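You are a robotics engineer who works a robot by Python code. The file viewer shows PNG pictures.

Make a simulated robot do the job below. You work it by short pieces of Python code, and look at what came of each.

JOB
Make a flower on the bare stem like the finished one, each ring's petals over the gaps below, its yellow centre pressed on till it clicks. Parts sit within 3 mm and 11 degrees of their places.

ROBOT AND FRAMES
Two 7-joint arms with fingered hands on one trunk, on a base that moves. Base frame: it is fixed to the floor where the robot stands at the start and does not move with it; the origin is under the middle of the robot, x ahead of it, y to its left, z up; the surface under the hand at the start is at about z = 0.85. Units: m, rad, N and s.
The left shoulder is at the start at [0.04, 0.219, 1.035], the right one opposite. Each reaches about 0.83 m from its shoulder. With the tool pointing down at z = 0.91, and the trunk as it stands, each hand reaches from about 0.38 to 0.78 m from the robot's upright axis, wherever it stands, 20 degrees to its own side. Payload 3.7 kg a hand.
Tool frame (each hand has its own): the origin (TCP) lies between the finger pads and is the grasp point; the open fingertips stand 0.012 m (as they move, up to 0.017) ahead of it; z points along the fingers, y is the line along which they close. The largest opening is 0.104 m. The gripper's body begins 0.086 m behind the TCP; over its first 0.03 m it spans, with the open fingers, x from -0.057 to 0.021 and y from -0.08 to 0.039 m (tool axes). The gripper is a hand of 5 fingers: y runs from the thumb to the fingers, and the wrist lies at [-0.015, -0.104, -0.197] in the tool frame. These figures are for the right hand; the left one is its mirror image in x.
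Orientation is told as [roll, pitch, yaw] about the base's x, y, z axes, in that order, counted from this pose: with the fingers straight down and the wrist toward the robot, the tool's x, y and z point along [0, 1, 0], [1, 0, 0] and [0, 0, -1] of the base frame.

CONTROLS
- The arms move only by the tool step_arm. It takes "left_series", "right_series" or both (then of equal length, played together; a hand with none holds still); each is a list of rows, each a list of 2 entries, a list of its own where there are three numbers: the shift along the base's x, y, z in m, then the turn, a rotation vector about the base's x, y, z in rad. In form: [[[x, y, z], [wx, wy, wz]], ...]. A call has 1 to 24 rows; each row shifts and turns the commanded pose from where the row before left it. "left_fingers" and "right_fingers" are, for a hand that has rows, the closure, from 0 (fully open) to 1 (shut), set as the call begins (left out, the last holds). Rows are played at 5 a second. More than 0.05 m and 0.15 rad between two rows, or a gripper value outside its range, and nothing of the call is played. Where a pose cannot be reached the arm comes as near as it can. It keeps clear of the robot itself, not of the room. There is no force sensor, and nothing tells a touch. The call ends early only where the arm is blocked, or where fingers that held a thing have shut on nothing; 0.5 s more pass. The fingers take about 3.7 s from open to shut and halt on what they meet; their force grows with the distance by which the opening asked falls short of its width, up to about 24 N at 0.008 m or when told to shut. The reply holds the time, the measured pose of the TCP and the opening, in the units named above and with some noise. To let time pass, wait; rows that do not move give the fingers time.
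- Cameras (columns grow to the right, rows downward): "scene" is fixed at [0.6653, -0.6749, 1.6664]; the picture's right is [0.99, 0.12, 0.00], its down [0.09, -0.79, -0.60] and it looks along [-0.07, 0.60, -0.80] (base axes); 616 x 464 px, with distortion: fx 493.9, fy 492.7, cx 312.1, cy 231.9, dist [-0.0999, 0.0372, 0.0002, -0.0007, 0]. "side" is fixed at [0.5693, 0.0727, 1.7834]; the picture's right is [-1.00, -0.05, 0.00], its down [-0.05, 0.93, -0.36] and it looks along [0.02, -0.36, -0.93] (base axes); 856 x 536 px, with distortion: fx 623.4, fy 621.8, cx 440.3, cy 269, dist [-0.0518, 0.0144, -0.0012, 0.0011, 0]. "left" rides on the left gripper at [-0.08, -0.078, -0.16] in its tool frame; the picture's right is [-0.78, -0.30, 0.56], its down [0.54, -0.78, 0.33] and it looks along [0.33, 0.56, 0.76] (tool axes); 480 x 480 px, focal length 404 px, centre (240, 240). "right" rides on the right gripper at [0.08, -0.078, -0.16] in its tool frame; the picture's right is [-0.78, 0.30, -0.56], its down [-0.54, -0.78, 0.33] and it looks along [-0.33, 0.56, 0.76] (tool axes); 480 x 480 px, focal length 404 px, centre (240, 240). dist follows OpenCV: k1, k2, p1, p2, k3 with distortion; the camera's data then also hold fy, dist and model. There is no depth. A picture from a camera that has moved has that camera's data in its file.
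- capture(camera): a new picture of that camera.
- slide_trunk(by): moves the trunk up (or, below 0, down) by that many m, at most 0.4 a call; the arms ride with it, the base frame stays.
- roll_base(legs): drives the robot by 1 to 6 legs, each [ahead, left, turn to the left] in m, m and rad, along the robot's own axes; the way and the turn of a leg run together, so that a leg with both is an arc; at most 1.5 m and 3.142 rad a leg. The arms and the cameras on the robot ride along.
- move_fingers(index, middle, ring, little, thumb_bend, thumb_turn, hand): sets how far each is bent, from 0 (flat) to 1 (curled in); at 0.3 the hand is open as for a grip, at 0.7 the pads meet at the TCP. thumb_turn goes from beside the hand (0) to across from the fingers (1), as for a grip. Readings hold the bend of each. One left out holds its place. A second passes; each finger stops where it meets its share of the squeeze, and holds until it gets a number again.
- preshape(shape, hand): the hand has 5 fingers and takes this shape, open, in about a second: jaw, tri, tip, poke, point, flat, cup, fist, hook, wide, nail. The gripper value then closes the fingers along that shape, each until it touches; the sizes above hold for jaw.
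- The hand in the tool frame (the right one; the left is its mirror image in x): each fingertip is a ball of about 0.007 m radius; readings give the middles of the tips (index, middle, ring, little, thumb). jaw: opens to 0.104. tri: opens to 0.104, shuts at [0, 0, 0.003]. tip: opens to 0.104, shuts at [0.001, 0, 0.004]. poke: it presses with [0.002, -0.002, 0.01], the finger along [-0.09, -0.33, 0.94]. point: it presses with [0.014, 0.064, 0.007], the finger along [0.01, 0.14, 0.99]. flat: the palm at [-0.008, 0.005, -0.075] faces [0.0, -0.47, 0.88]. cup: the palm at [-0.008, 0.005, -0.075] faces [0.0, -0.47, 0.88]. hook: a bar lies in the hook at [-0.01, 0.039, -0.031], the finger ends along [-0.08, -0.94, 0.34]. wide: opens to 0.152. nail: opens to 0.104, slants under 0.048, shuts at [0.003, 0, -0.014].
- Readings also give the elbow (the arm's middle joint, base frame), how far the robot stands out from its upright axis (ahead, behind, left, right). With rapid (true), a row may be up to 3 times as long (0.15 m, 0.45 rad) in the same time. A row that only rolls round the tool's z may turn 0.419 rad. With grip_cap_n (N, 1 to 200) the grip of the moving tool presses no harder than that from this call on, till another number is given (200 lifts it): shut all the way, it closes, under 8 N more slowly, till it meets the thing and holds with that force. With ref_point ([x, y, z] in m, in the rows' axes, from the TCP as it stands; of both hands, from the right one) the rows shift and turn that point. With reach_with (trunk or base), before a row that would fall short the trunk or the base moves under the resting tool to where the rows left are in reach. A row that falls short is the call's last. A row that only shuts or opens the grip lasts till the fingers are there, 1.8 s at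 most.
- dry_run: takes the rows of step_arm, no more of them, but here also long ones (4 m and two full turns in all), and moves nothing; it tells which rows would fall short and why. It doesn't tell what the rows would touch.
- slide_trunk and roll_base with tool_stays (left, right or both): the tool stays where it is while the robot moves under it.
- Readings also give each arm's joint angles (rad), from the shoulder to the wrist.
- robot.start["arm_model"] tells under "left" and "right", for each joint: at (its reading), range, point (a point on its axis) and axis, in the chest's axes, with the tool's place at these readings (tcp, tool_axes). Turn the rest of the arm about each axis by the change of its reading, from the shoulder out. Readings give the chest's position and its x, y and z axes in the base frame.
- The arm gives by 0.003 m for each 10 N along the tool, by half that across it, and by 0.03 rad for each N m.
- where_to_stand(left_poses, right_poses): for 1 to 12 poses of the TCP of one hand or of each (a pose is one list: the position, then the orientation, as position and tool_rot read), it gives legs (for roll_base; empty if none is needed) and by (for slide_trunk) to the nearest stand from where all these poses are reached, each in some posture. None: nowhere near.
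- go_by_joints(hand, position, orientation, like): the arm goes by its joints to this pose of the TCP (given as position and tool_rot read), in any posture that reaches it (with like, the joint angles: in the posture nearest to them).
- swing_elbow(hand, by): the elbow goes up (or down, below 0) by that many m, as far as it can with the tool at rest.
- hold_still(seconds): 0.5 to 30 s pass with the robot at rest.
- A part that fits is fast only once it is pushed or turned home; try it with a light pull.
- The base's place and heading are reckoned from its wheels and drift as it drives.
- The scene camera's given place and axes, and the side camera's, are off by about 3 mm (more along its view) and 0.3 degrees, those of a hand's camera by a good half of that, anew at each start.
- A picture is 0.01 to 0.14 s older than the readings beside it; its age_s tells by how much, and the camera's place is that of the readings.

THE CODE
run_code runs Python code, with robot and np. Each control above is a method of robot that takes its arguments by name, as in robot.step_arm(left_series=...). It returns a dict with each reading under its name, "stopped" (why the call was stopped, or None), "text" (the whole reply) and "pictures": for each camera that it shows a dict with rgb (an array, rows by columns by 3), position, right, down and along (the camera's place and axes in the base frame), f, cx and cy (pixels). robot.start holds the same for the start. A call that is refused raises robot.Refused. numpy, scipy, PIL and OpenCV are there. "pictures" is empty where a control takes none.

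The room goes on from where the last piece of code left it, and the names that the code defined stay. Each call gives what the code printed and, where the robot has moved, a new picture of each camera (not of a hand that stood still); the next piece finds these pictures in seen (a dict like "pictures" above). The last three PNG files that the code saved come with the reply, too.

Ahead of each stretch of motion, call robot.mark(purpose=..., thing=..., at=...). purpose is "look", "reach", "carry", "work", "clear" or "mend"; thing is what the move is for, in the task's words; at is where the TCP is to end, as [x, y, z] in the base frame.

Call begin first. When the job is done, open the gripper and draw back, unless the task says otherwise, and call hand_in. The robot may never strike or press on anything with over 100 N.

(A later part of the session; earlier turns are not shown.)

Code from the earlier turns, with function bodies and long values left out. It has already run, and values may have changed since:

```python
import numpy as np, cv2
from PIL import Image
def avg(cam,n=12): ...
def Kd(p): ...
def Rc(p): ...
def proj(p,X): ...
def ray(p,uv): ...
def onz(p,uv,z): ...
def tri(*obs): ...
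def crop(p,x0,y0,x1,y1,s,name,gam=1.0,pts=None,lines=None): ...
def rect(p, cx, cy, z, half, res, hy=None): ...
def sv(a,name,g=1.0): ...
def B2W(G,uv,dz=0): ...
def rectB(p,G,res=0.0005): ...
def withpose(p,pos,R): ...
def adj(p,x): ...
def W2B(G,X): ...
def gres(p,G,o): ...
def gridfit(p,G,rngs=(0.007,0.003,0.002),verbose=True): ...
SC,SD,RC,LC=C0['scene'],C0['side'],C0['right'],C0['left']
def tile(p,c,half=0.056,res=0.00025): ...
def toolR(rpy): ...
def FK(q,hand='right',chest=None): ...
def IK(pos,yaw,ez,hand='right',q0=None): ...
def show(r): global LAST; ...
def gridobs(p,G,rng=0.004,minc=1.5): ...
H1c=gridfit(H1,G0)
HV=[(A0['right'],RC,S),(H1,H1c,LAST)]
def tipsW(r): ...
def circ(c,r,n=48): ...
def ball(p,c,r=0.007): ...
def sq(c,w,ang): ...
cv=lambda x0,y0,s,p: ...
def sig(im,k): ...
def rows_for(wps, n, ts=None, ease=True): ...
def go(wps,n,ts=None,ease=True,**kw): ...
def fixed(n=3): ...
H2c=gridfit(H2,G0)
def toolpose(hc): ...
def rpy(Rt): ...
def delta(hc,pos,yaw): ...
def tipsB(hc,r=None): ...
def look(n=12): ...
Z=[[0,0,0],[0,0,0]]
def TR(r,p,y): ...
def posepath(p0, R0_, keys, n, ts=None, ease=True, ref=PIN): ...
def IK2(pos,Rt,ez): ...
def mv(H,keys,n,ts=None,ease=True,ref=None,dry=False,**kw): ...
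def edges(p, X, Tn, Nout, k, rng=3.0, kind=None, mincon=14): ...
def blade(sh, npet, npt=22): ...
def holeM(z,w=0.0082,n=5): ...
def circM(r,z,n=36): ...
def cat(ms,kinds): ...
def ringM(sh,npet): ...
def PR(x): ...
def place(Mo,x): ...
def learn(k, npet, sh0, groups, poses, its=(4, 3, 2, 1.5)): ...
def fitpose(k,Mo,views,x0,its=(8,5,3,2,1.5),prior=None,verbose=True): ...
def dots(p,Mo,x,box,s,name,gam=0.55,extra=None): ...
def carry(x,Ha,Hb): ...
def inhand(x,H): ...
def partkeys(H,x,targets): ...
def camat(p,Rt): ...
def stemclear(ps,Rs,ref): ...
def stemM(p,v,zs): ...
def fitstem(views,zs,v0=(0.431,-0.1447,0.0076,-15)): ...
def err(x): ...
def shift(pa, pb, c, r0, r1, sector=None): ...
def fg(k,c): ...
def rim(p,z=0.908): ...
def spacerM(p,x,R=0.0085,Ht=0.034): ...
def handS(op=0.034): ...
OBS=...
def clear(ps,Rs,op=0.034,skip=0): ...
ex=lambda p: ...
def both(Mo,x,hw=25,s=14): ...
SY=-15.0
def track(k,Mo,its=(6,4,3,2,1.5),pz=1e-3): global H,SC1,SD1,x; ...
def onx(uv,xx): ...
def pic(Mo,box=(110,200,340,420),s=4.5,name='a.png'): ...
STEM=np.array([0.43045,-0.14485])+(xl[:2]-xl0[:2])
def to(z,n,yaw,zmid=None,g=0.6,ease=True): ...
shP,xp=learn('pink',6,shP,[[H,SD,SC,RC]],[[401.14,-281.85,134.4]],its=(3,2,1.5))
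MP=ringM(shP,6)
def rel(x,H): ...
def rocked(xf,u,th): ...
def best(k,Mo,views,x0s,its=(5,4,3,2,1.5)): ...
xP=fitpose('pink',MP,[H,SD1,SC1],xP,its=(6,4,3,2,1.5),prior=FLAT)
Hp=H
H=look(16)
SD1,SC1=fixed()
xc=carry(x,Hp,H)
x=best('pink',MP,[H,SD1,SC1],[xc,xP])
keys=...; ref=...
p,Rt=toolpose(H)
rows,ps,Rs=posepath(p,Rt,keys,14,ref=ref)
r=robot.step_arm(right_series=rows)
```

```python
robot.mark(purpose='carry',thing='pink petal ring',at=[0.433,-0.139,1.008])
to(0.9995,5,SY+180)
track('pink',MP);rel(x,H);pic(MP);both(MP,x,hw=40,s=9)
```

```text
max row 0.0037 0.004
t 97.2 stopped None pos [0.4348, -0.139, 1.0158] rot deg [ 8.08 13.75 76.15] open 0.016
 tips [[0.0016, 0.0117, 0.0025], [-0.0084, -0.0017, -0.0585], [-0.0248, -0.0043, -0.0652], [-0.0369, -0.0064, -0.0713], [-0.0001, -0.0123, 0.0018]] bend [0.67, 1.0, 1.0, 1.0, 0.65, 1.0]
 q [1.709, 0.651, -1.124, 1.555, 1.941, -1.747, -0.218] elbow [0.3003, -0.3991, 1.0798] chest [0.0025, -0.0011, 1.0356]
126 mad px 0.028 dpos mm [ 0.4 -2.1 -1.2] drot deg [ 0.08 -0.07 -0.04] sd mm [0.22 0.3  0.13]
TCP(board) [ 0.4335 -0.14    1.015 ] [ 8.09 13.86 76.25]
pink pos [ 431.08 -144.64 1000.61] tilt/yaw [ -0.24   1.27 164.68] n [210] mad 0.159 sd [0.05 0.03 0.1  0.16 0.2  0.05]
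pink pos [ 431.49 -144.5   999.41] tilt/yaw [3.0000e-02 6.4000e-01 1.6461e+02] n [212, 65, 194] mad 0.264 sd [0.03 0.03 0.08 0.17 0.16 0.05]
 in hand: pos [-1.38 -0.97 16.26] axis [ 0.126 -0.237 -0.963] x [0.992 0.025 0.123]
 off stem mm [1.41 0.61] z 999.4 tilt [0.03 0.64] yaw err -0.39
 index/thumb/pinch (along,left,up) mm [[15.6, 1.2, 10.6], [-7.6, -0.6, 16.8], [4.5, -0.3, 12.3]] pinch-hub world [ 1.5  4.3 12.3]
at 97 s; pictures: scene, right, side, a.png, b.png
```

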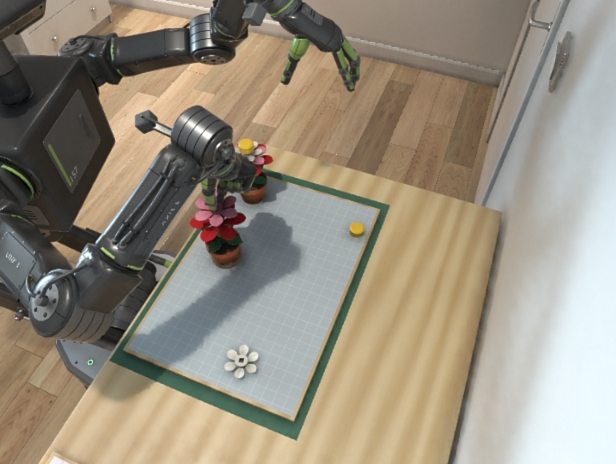

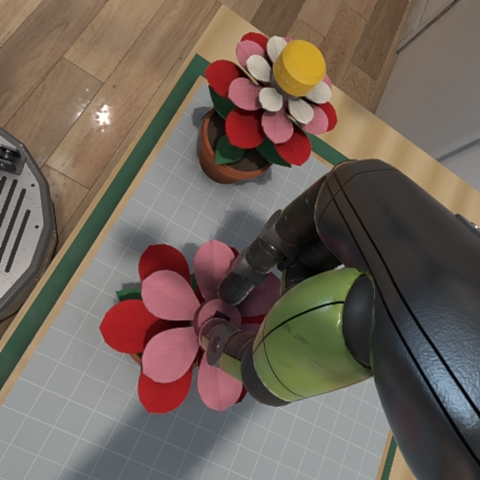

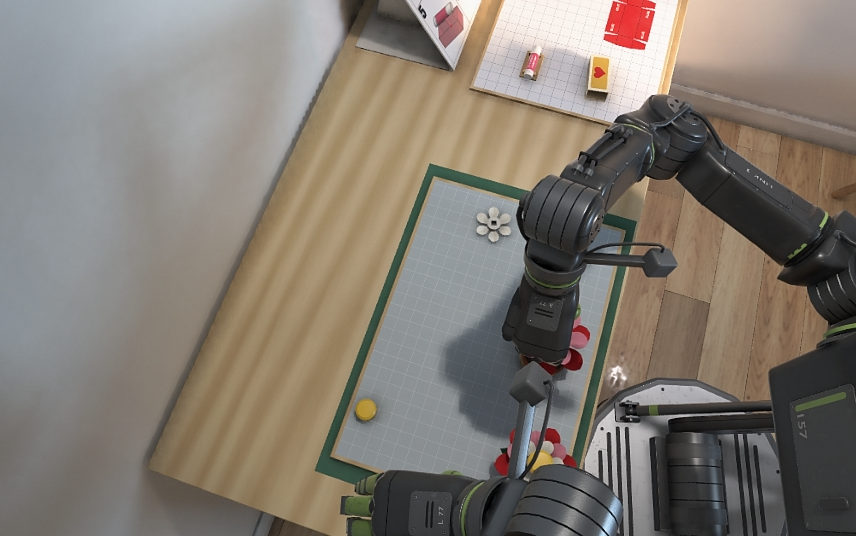

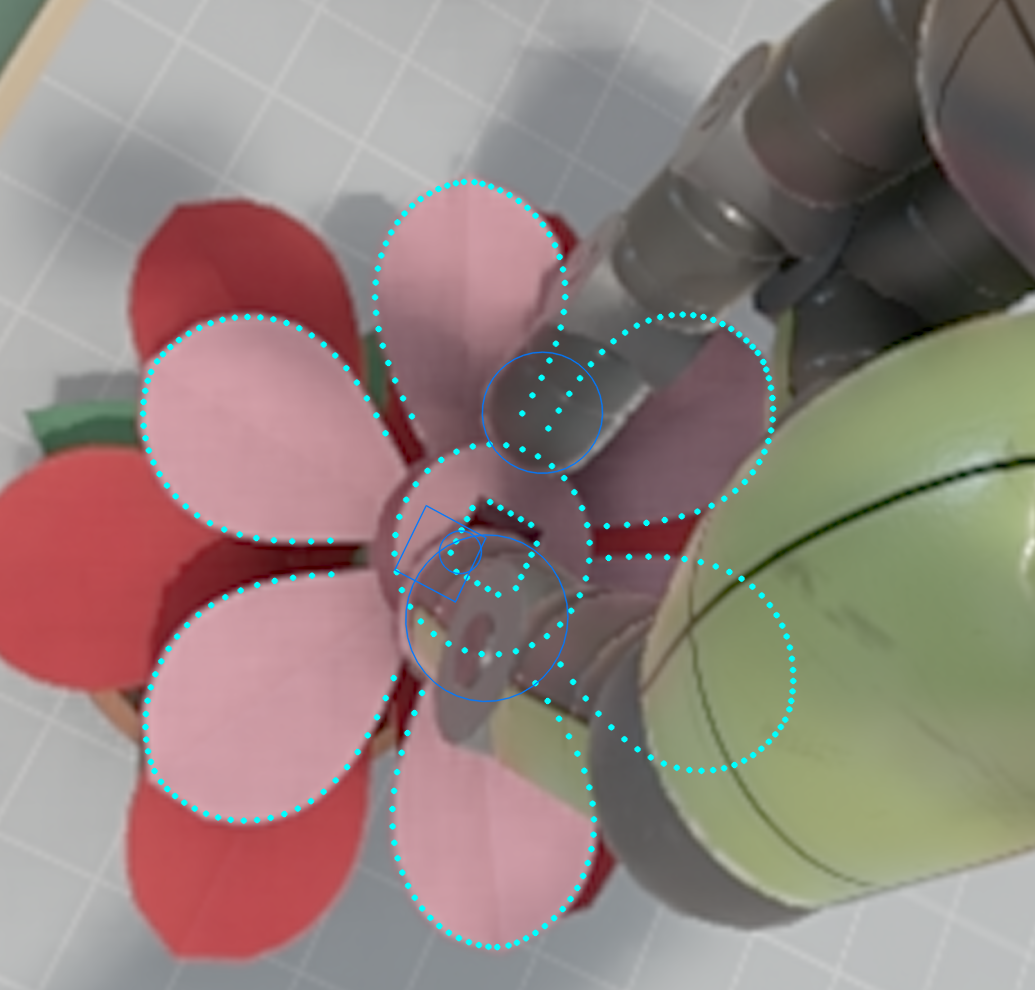

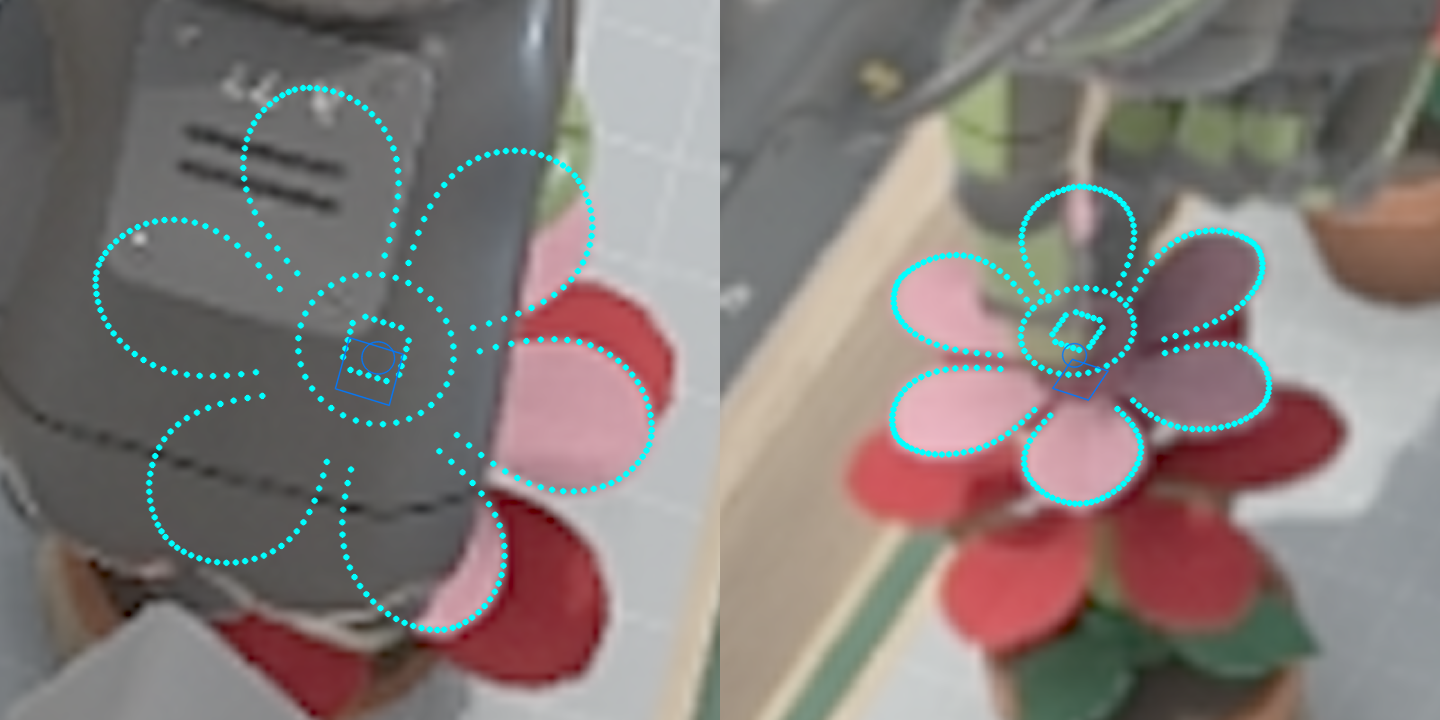

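```python
go([[-0.0010,-0.00035,-0.0015,0,0,0]],2,ease=False)
track('pink',MP);rel(x,H)
```

```text
t 97.8 stopped None pos [0.4322, -0.1395, 1.0158] rot deg [ 8.08 13.75 76.15] open 0.016
 tips [[0.0016, 0.0117, 0.0025], [-0.0084, -0.0017, -0.0585], [-0.0248, -0.0043, -0.0652], [-0.0369, -0.0064, -0.0713], [-0.0001, -0.0123, 0.0018]] bend [0.67, 1.0, 1.0, 1.0, 0.65, 1.0]
 q [1.705, 0.654, -1.124, 1.566, 1.941, -1.745, -0.213] elbow [0.2984, -0.3981, 1.0794] chest [0.0025, -0.0011, 1.0356]
125 mad px 0.029 dpos mm [ 1.6 -0.4 -2.7] drot deg [ 0.01 -0.05  0.07] sd mm [0.22 0.3  0.13]
TCP(board) [ 0.4322 -0.14    1.0136] [ 8.08 13.92 76.26]
pink pos [ 429.78 -144.61  999.26] tilt/yaw [ -0.28   1.25 164.67] n [208] mad 0.169 sd [0.05 0.03 0.1  0.17 0.22 0.05]
pink pos [ 430.33 -144.43  997.83] tilt/yaw [-8.0000e-02  4.8000e-01  1.6457e+02] n [208, 64, 187] mad 0.217 sd [0.03 0.03 0.08 0.16 0.17 0.05]
 in hand: pos [-1.54 -0.84 16.42] axis [ 0.129 -0.237 -0.963] x [0.992 0.027 0.126]
 off stem mm [0.24 0.68] z 997.8 tilt [-0.08  0.48] yaw err -0.43
 index/thumb/pinch (along,left,up) mm [[15.6, 1.3, 10.8], [-7.6, -0.5, 17.0], [4.4, -0.2, 12.5]] pinch-hub world [ 1.4  4.3 12.5]
at 98 s; pictures: scene, side
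```

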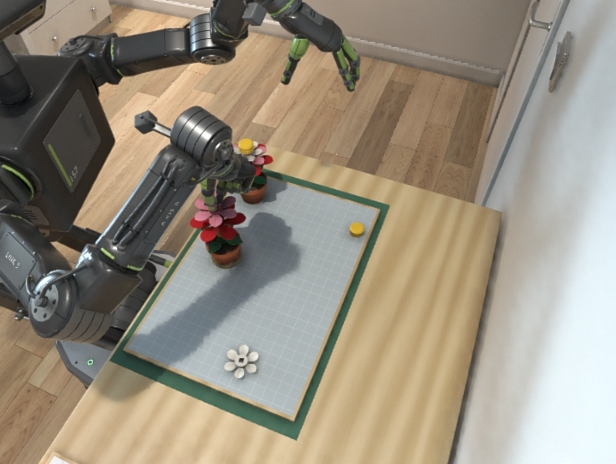

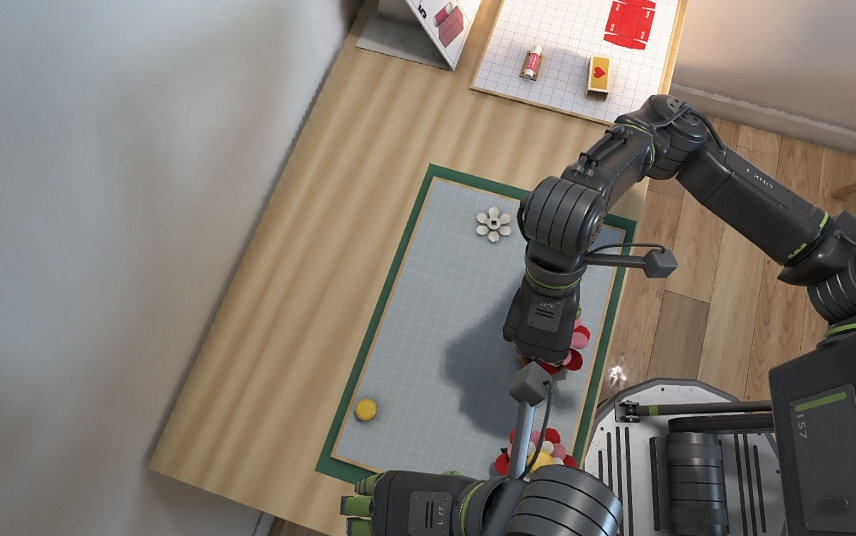

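```python
go([[-0.00005,-0.0003,-0.0012,0,0,0],[-0.0001,-0.00035,-0.0048,0,0,0]],4,ease=False)
track('pink',MP);rel(x,H);pic(MP);both(MP,x,hw=40,s=9)
```

```text
t 98.8 stopped None pos [0.4321, -0.1384, 1.0098] rot deg [ 8.08 13.87 76.15] open 0.016
 tips [[0.0016, 0.0117, 0.0025], [-0.0084, -0.0017, -0.0585], [-0.0248, -0.0043, -0.0652], [-0.0369, -0.0064, -0.0713], [-0.0001, -0.0123, 0.0018]] bend [0.67, 1.0, 1.0, 1.0, 0.65, 1.0]
 q [1.695, 0.66, -1.124, 1.578, 1.936, -1.738, -0.213] elbow [0.3028, -0.4007, 1.0767] chest [0.0026, -0.0011, 1.0356]
120 mad px 0.03 dpos mm [ 1.  -1.5 -0. ] drot deg [ 0.03 -0.03  0.04] sd mm [0.21 0.3  0.13]
TCP(board) [ 0.4317 -0.1403  1.0086] [ 8.15 13.95 76.29]
pink pos [ 429.37 -144.92  994.1 ] tilt/yaw [ -0.43   0.86 164.47] n [207] mad 0.188 sd [0.05 0.03 0.11 0.18 0.2  0.05]
pink pos [ 429.79 -144.69  992.75] tilt/yaw [  0.37   0.55 164.35] n [203, 65, 184] mad 0.196 sd [0.03 0.03 0.07 0.14 0.15 0.05]
 in hand: pos [-1.52 -0.81 16.48] axis [ 0.127 -0.245 -0.961] x [0.992 0.03  0.123]
 off stem mm [-0.29  0.42] z 992.7 tilt [0.37 0.55] yaw err -0.65
 index/thumb/pinch (along,left,up) mm [[15.6, 1.3, 10.8], [-7.5, -0.5, 17.1], [4.5, -0.2, 12.5]] pinch-hub world [ 1.4  4.3 12.6]
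at 99 s; pictures: scene, right, side, a.png, b.png
```

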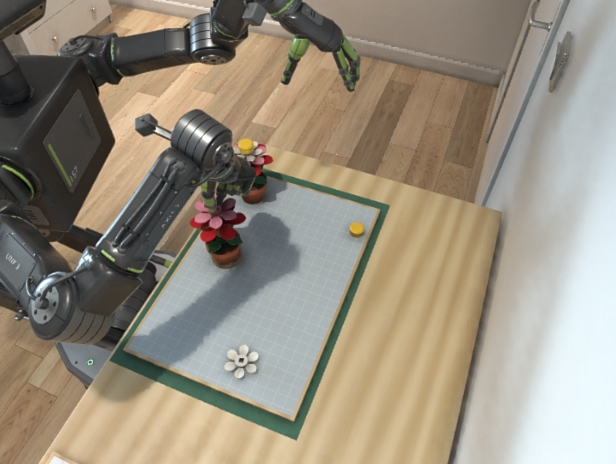

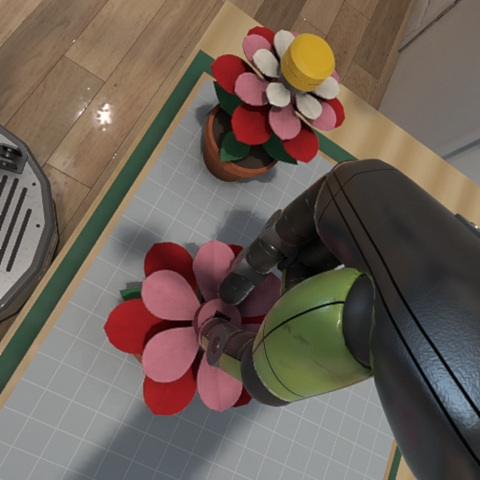

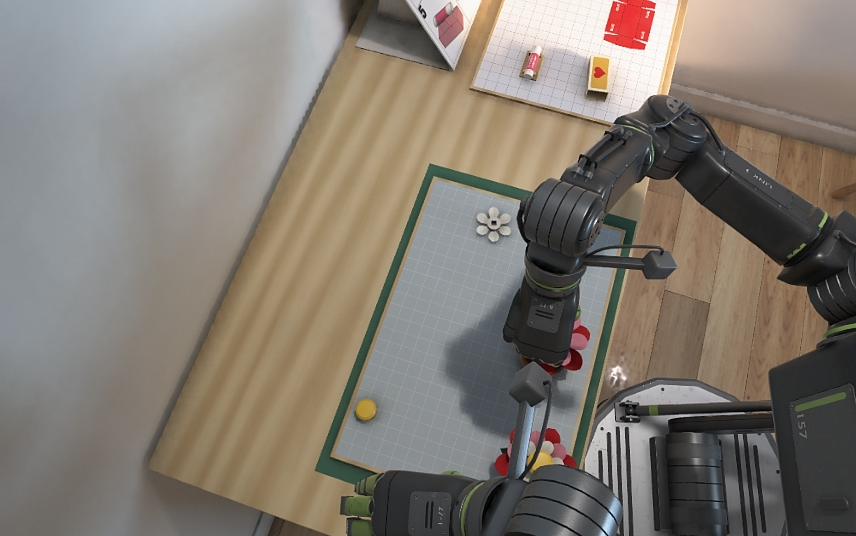

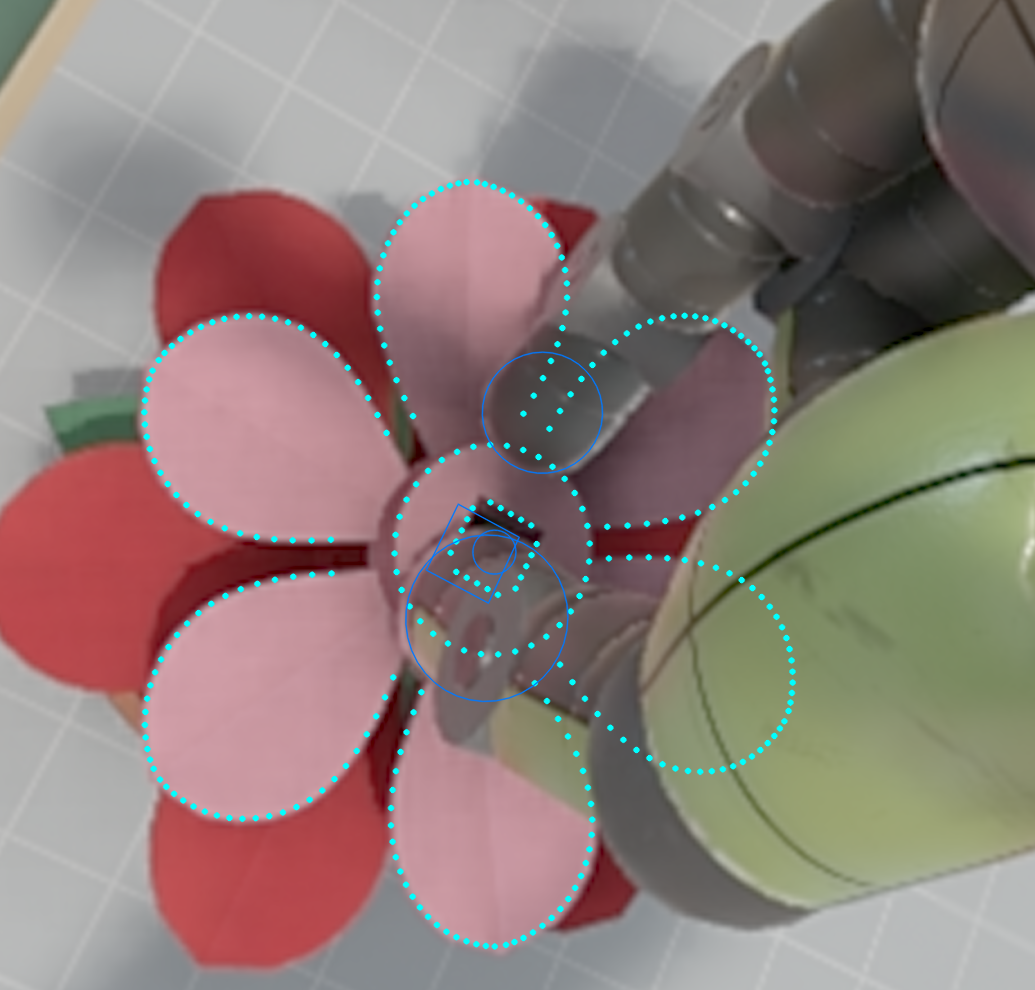

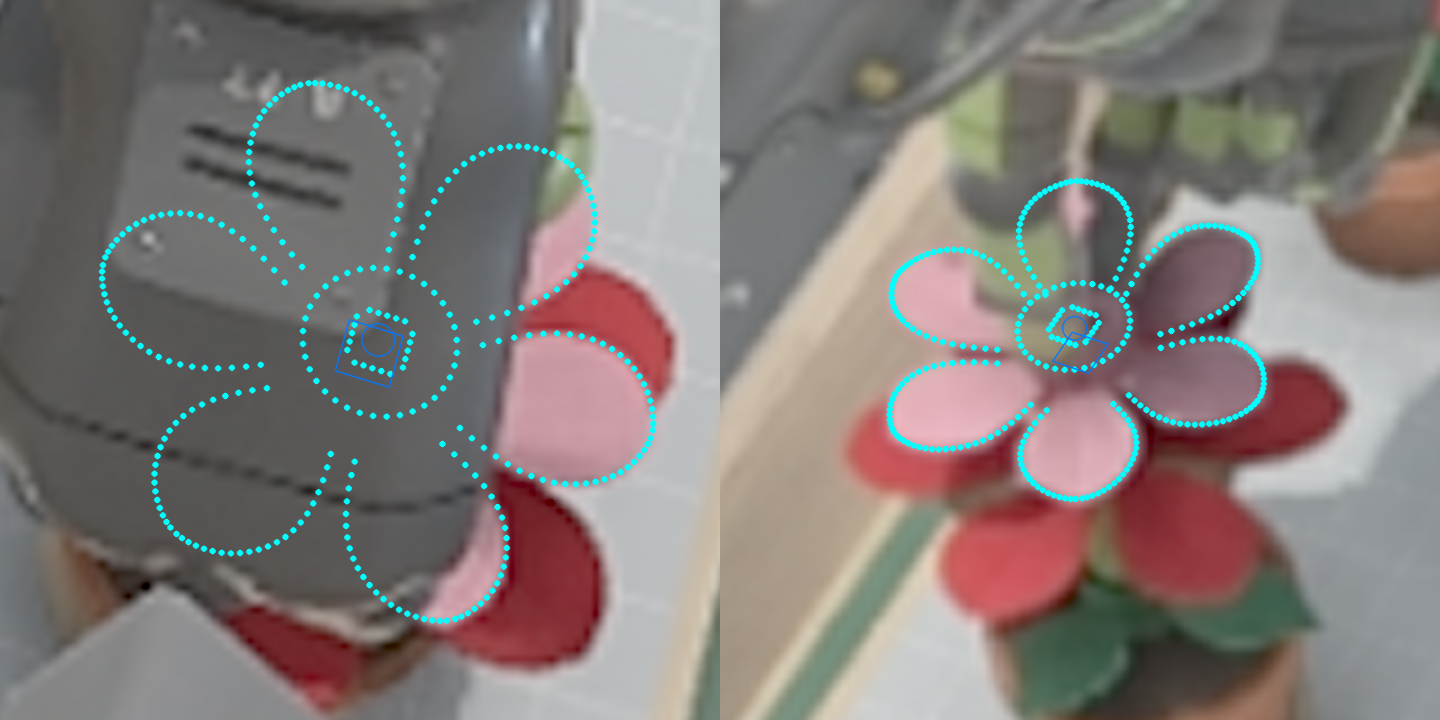

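```python
robot.mark(purpose='clear',thing='pink petal ring',at=[0.432,-0.139,1.010])
r=robot.step_arm(right_series=[Z],right_fingers=0.68);show(r)
H=look(16);SD1,SC1=fixed()
x=best('pink',MP,[H,SD1,SC1],[np.r_[STEM[:2],z_,0,0,np.radians(165)] for z_ in(0.9757,0.982,0.988,0.993)]);err(x);pic(MP,box=(90,200,320,420));both(MP,x,hw=40,s=9)
```

```text
t 100.3 stopped None pos [0.432, -0.1384, 1.01] rot deg [ 8.08 13.75 76.15] open 0.0332
 tips [[-0.0005, 0.0225, 0.0036], [-0.0091, -0.0032, -0.049], [-0.0245, -0.0069, -0.0563], [-0.0361, -0.0079, -0.0634], [0.0001, -0.0239, 0.0029]] bend [0.57, 0.94, 0.96, 0.97, 0.58, 1.0]
 q [1.695, 0.661, -1.124, 1.578, 1.936, -1.737, -0.213] elbow [0.3011, -0.4005, 1.0771] chest [0.0025, -0.0011, 1.0356]
113 mad px 0.028 dpos mm [ 1.  -1.5 -0.1] drot deg [ 0.01 -0.03  0.03] sd mm [0.23 0.35 0.13]
TCP(board) [ 0.4317 -0.1403  1.0087] [ 8.12 13.95 76.25]
[188, 188, 188, 189]
pink pos [ 429.61 -144.91  976.09] tilt/yaw [8.0000e-01 1.0000e-02 1.6503e+02] n [232, 64, 200] mad 0.183 sd [0.03 0.03 0.07 0.16 0.15 0.05]
 off stem mm [-0.48  0.2 ] z 976.1 tilt [0.8  0.01] yaw err 0.03
at 100 s; pictures: scene, right, side, a.png, b.png
```

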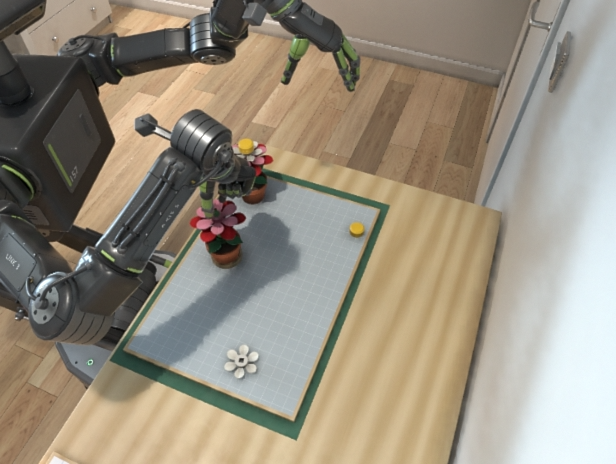

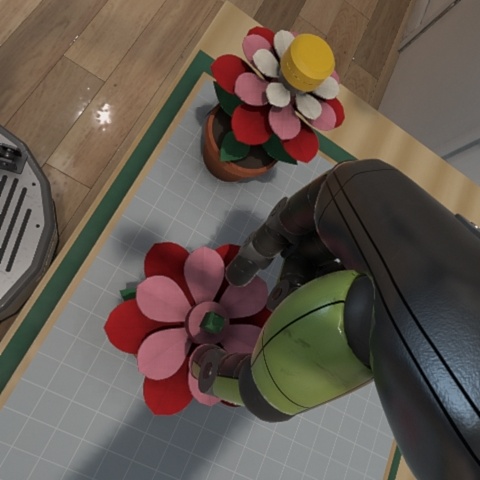

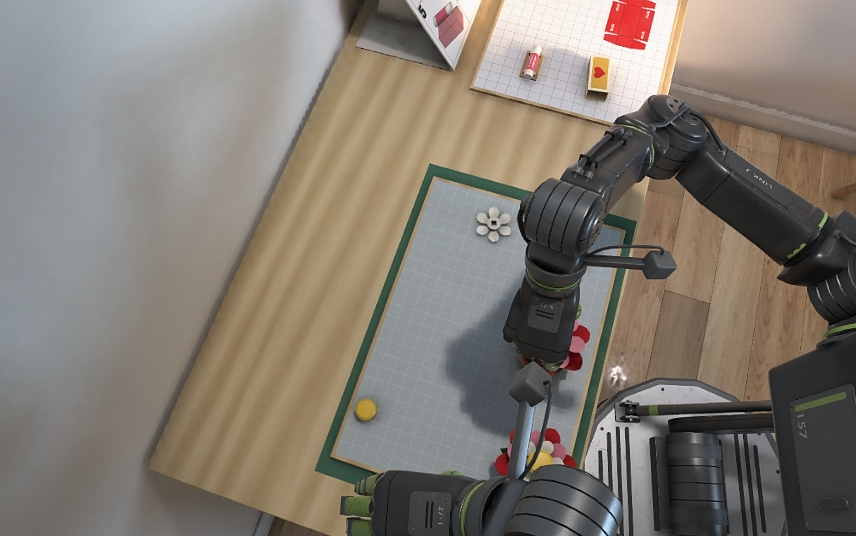

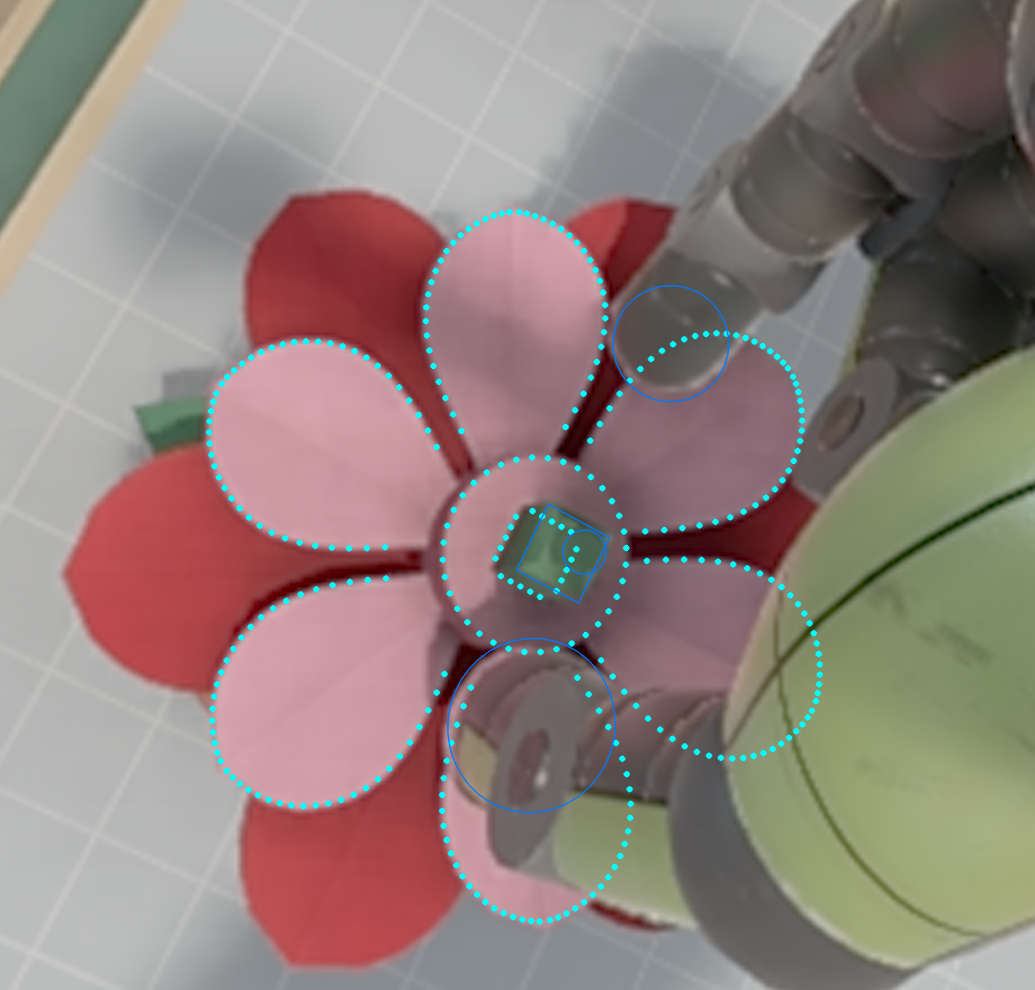

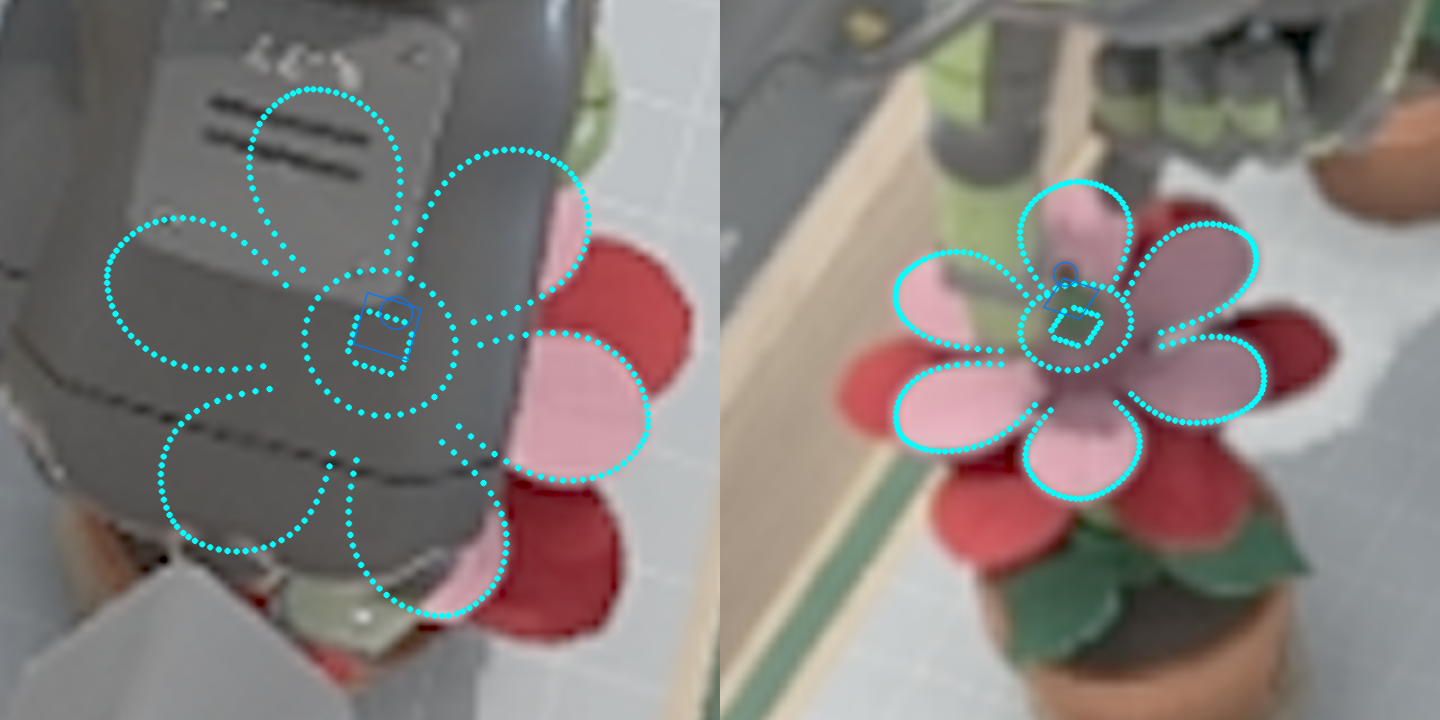

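```python
xPink=x.copy();Hpk=H
OBS['pink']=(np.array(STEM[:2]),0.041,0.975,0.985)
SD1,SC1=fixed(10)
W0=np.array([0.5062,-0.3612,0.864])
vs=[]
for i,(h,hc,_) in enumerate(HV):
    u=proj(hc,W0)[0]
    d=(W0-hc['position'])@hc['along']
    if d>0 and 0<u[0]<480 and 0<u[1]<480: print(i,u.round(),d.round(3));vs.append(i)
for nm in('H1c','H2c','RC'):
    hc=globals()[nm];print(nm,proj(hc,W0)[0].round(),((W0-hc['position'])@hc['along']).round(3))
o=[]
for p in (SD1,SC1):
    u=proj(p,W0)[0].round().astype(int);o.append(crop(p,u[0]-25,u[1]-25,u[0]+25,u[1]+25,14,None))
Image.fromarray(np.hstack(o)).save('b.png')
o=[]
for p in (H1c,H2c,RC):
    u=proj(p,W0)[0].round().astype(int);o.append(crop(p,u[0]-70,u[1]-70,u[0]+70,u[1]+70,4,None))
Image.fromarray(np.hstack(o)).save('a.png')
crop(H,195,15,355,190,6,'c.png',0.7)
```

```text
0 [ 92. 249.] 0.485
1 [264. 434.] 0.298
2 [341. 440.] 0.245
35 [380. 283.] 0.277
36 [393. 277.] 0.268
37 [395. 276.] 0.267
38 [381. 283.] 0.275
39 [400. 276.] 0.276
40 [414. 273.] 0.265
41 [414. 276.] 0.263
42 [408. 276.] 0.267
43 [408. 276.] 0.267
44 [413. 443.] 0.235
45 [430. 437.] 0.228
46 [432. 439.] 0.226
47 [420. 439.] 0.233
48 [393. 449.] 0.245
H1c [264. 434.] 0.298
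H2c [341. 440.] 0.245
RC [ 92. 249.] 0.485
at 100 s; pictures: b.png, a.png, c.png
```

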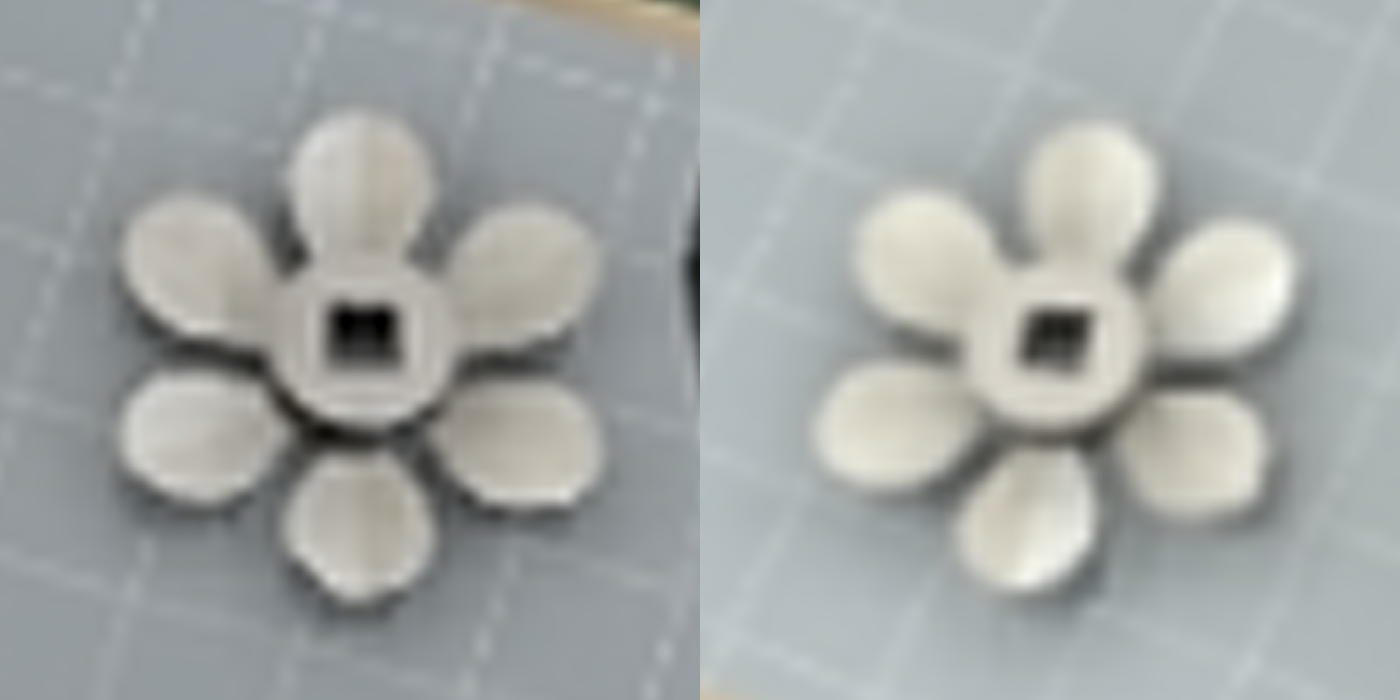

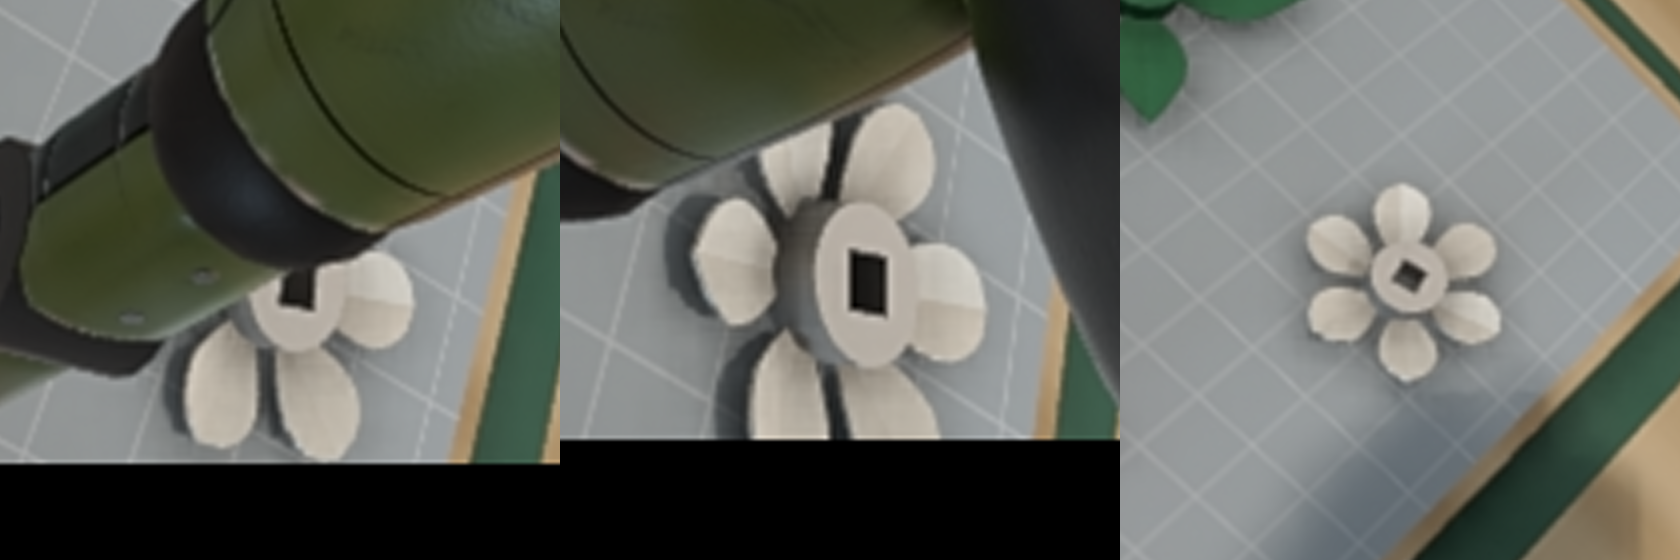

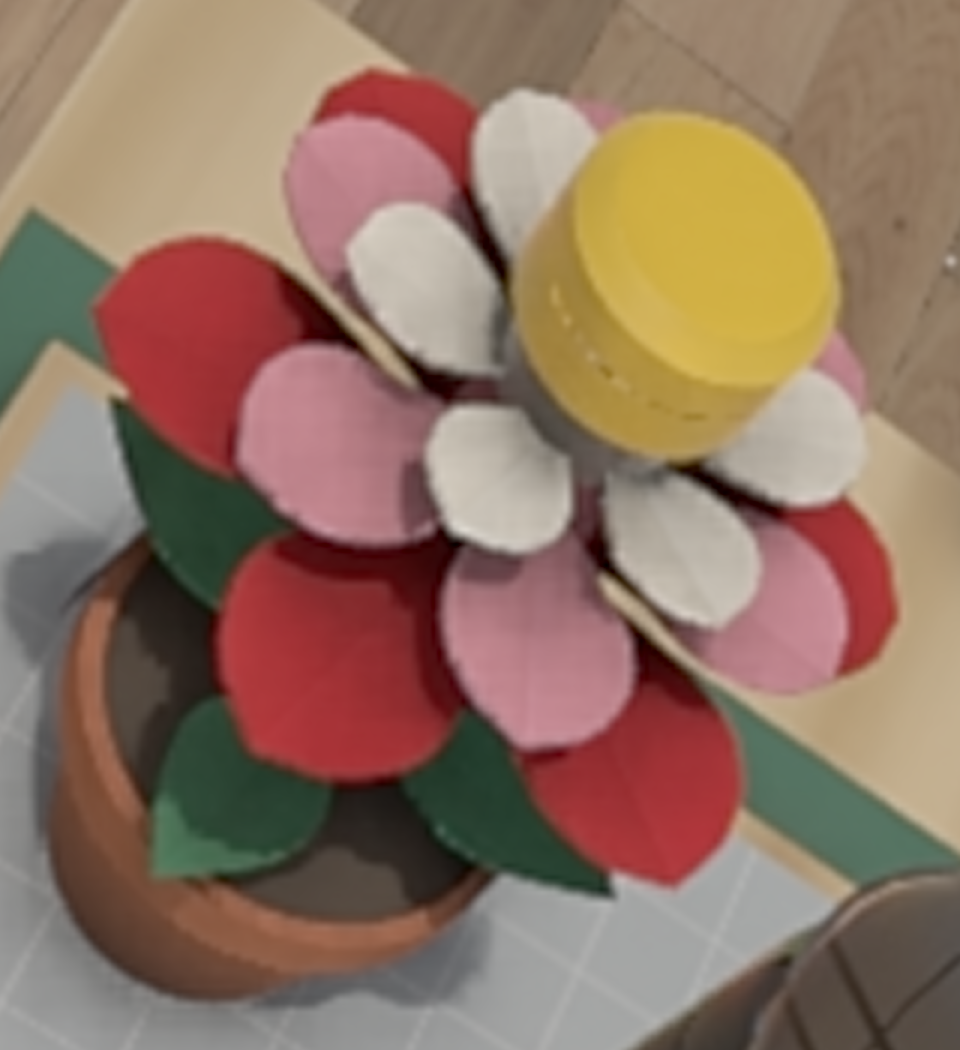

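```python
for p in (SD1,SC1,H2c,RC):
    for P_ in ([0.5062,-0.339,0.864],[0.5062+0.007,-0.3612,0.869],[0.55,-0.335,0.858]):
        u=proj(p,np.array(P_))[0].round().astype(int)
        try: print(np.asarray(p['rgb'])[u[1],u[0]].round(),end=' ')
        except: pass
    print()
_fg2=fg
def fg(k,c):
    if k=='white':
        r,g,b=c[...,0],c[...,1],c[...,2];s=r+g+b+10
        return (s>190)&((r-b)/s>0.008)&((r-b)/s<0.07)&((r-g)/s<0.035)&((r-g)/s>-0.004)
    return _fg2(k,c)
sh0=np.r_[31.,shP[1:8]*0.75,2.3,6,8,8.5,8.5]
shW,(xW,)=learn('white',6,sh0,[[SD1,SC1,H1c,H2c,RC]],[[506.2,-361.2,91]])
MW=ringM(shW,6)
o=[]
for p in (H1c,H2c,RC):
    u=proj(p,W0)[0].round().astype(int);o.append(dots(p,MW,xW,(u[0]-50,u[1]-50,u[0]+50,u[1]+50),6,None,gam=0.8))
Image.fromarray(np.hstack(o)).save('a.png');both(MW,xW)
print(shP, globals().get('shR'))
```

```text
[185. 181. 172.] [173. 169. 162.] [153. 160. 164.] 
[225. 222. 209.] [216. 212. 202.] [180. 188. 190.] 
[193. 187. 175.] [184. 176. 167.] [47. 53. 27.] 
[192. 186. 175.] [185. 177. 169.] [156. 160. 161.] 
white shape [30.93  3.4   6.04  7.95  8.25  7.03  4.88  2.03  2.76  5.31  7.19  7.5
  7.14] poses [ 506.03 -361.61   91.3 ] mad 0.09564599737224018 [291, 287, 131, 210, 285]
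[40.57281623  3.45891791  7.63556207 10.43274267 11.11536902  9.71296478
  6.96584724  3.35975448  2.2798793   5.98402556  7.90967028  8.12258394
  8.13128369] [51.27767042  3.36866305  9.02620401 12.88320163 14.00176532 12.10935038
  8.47233721  3.09633413  3.02728697  5.76581587  7.46797426  7.17846459
  5.99584736]
at 100 s; pictures: a.png, b.png
```

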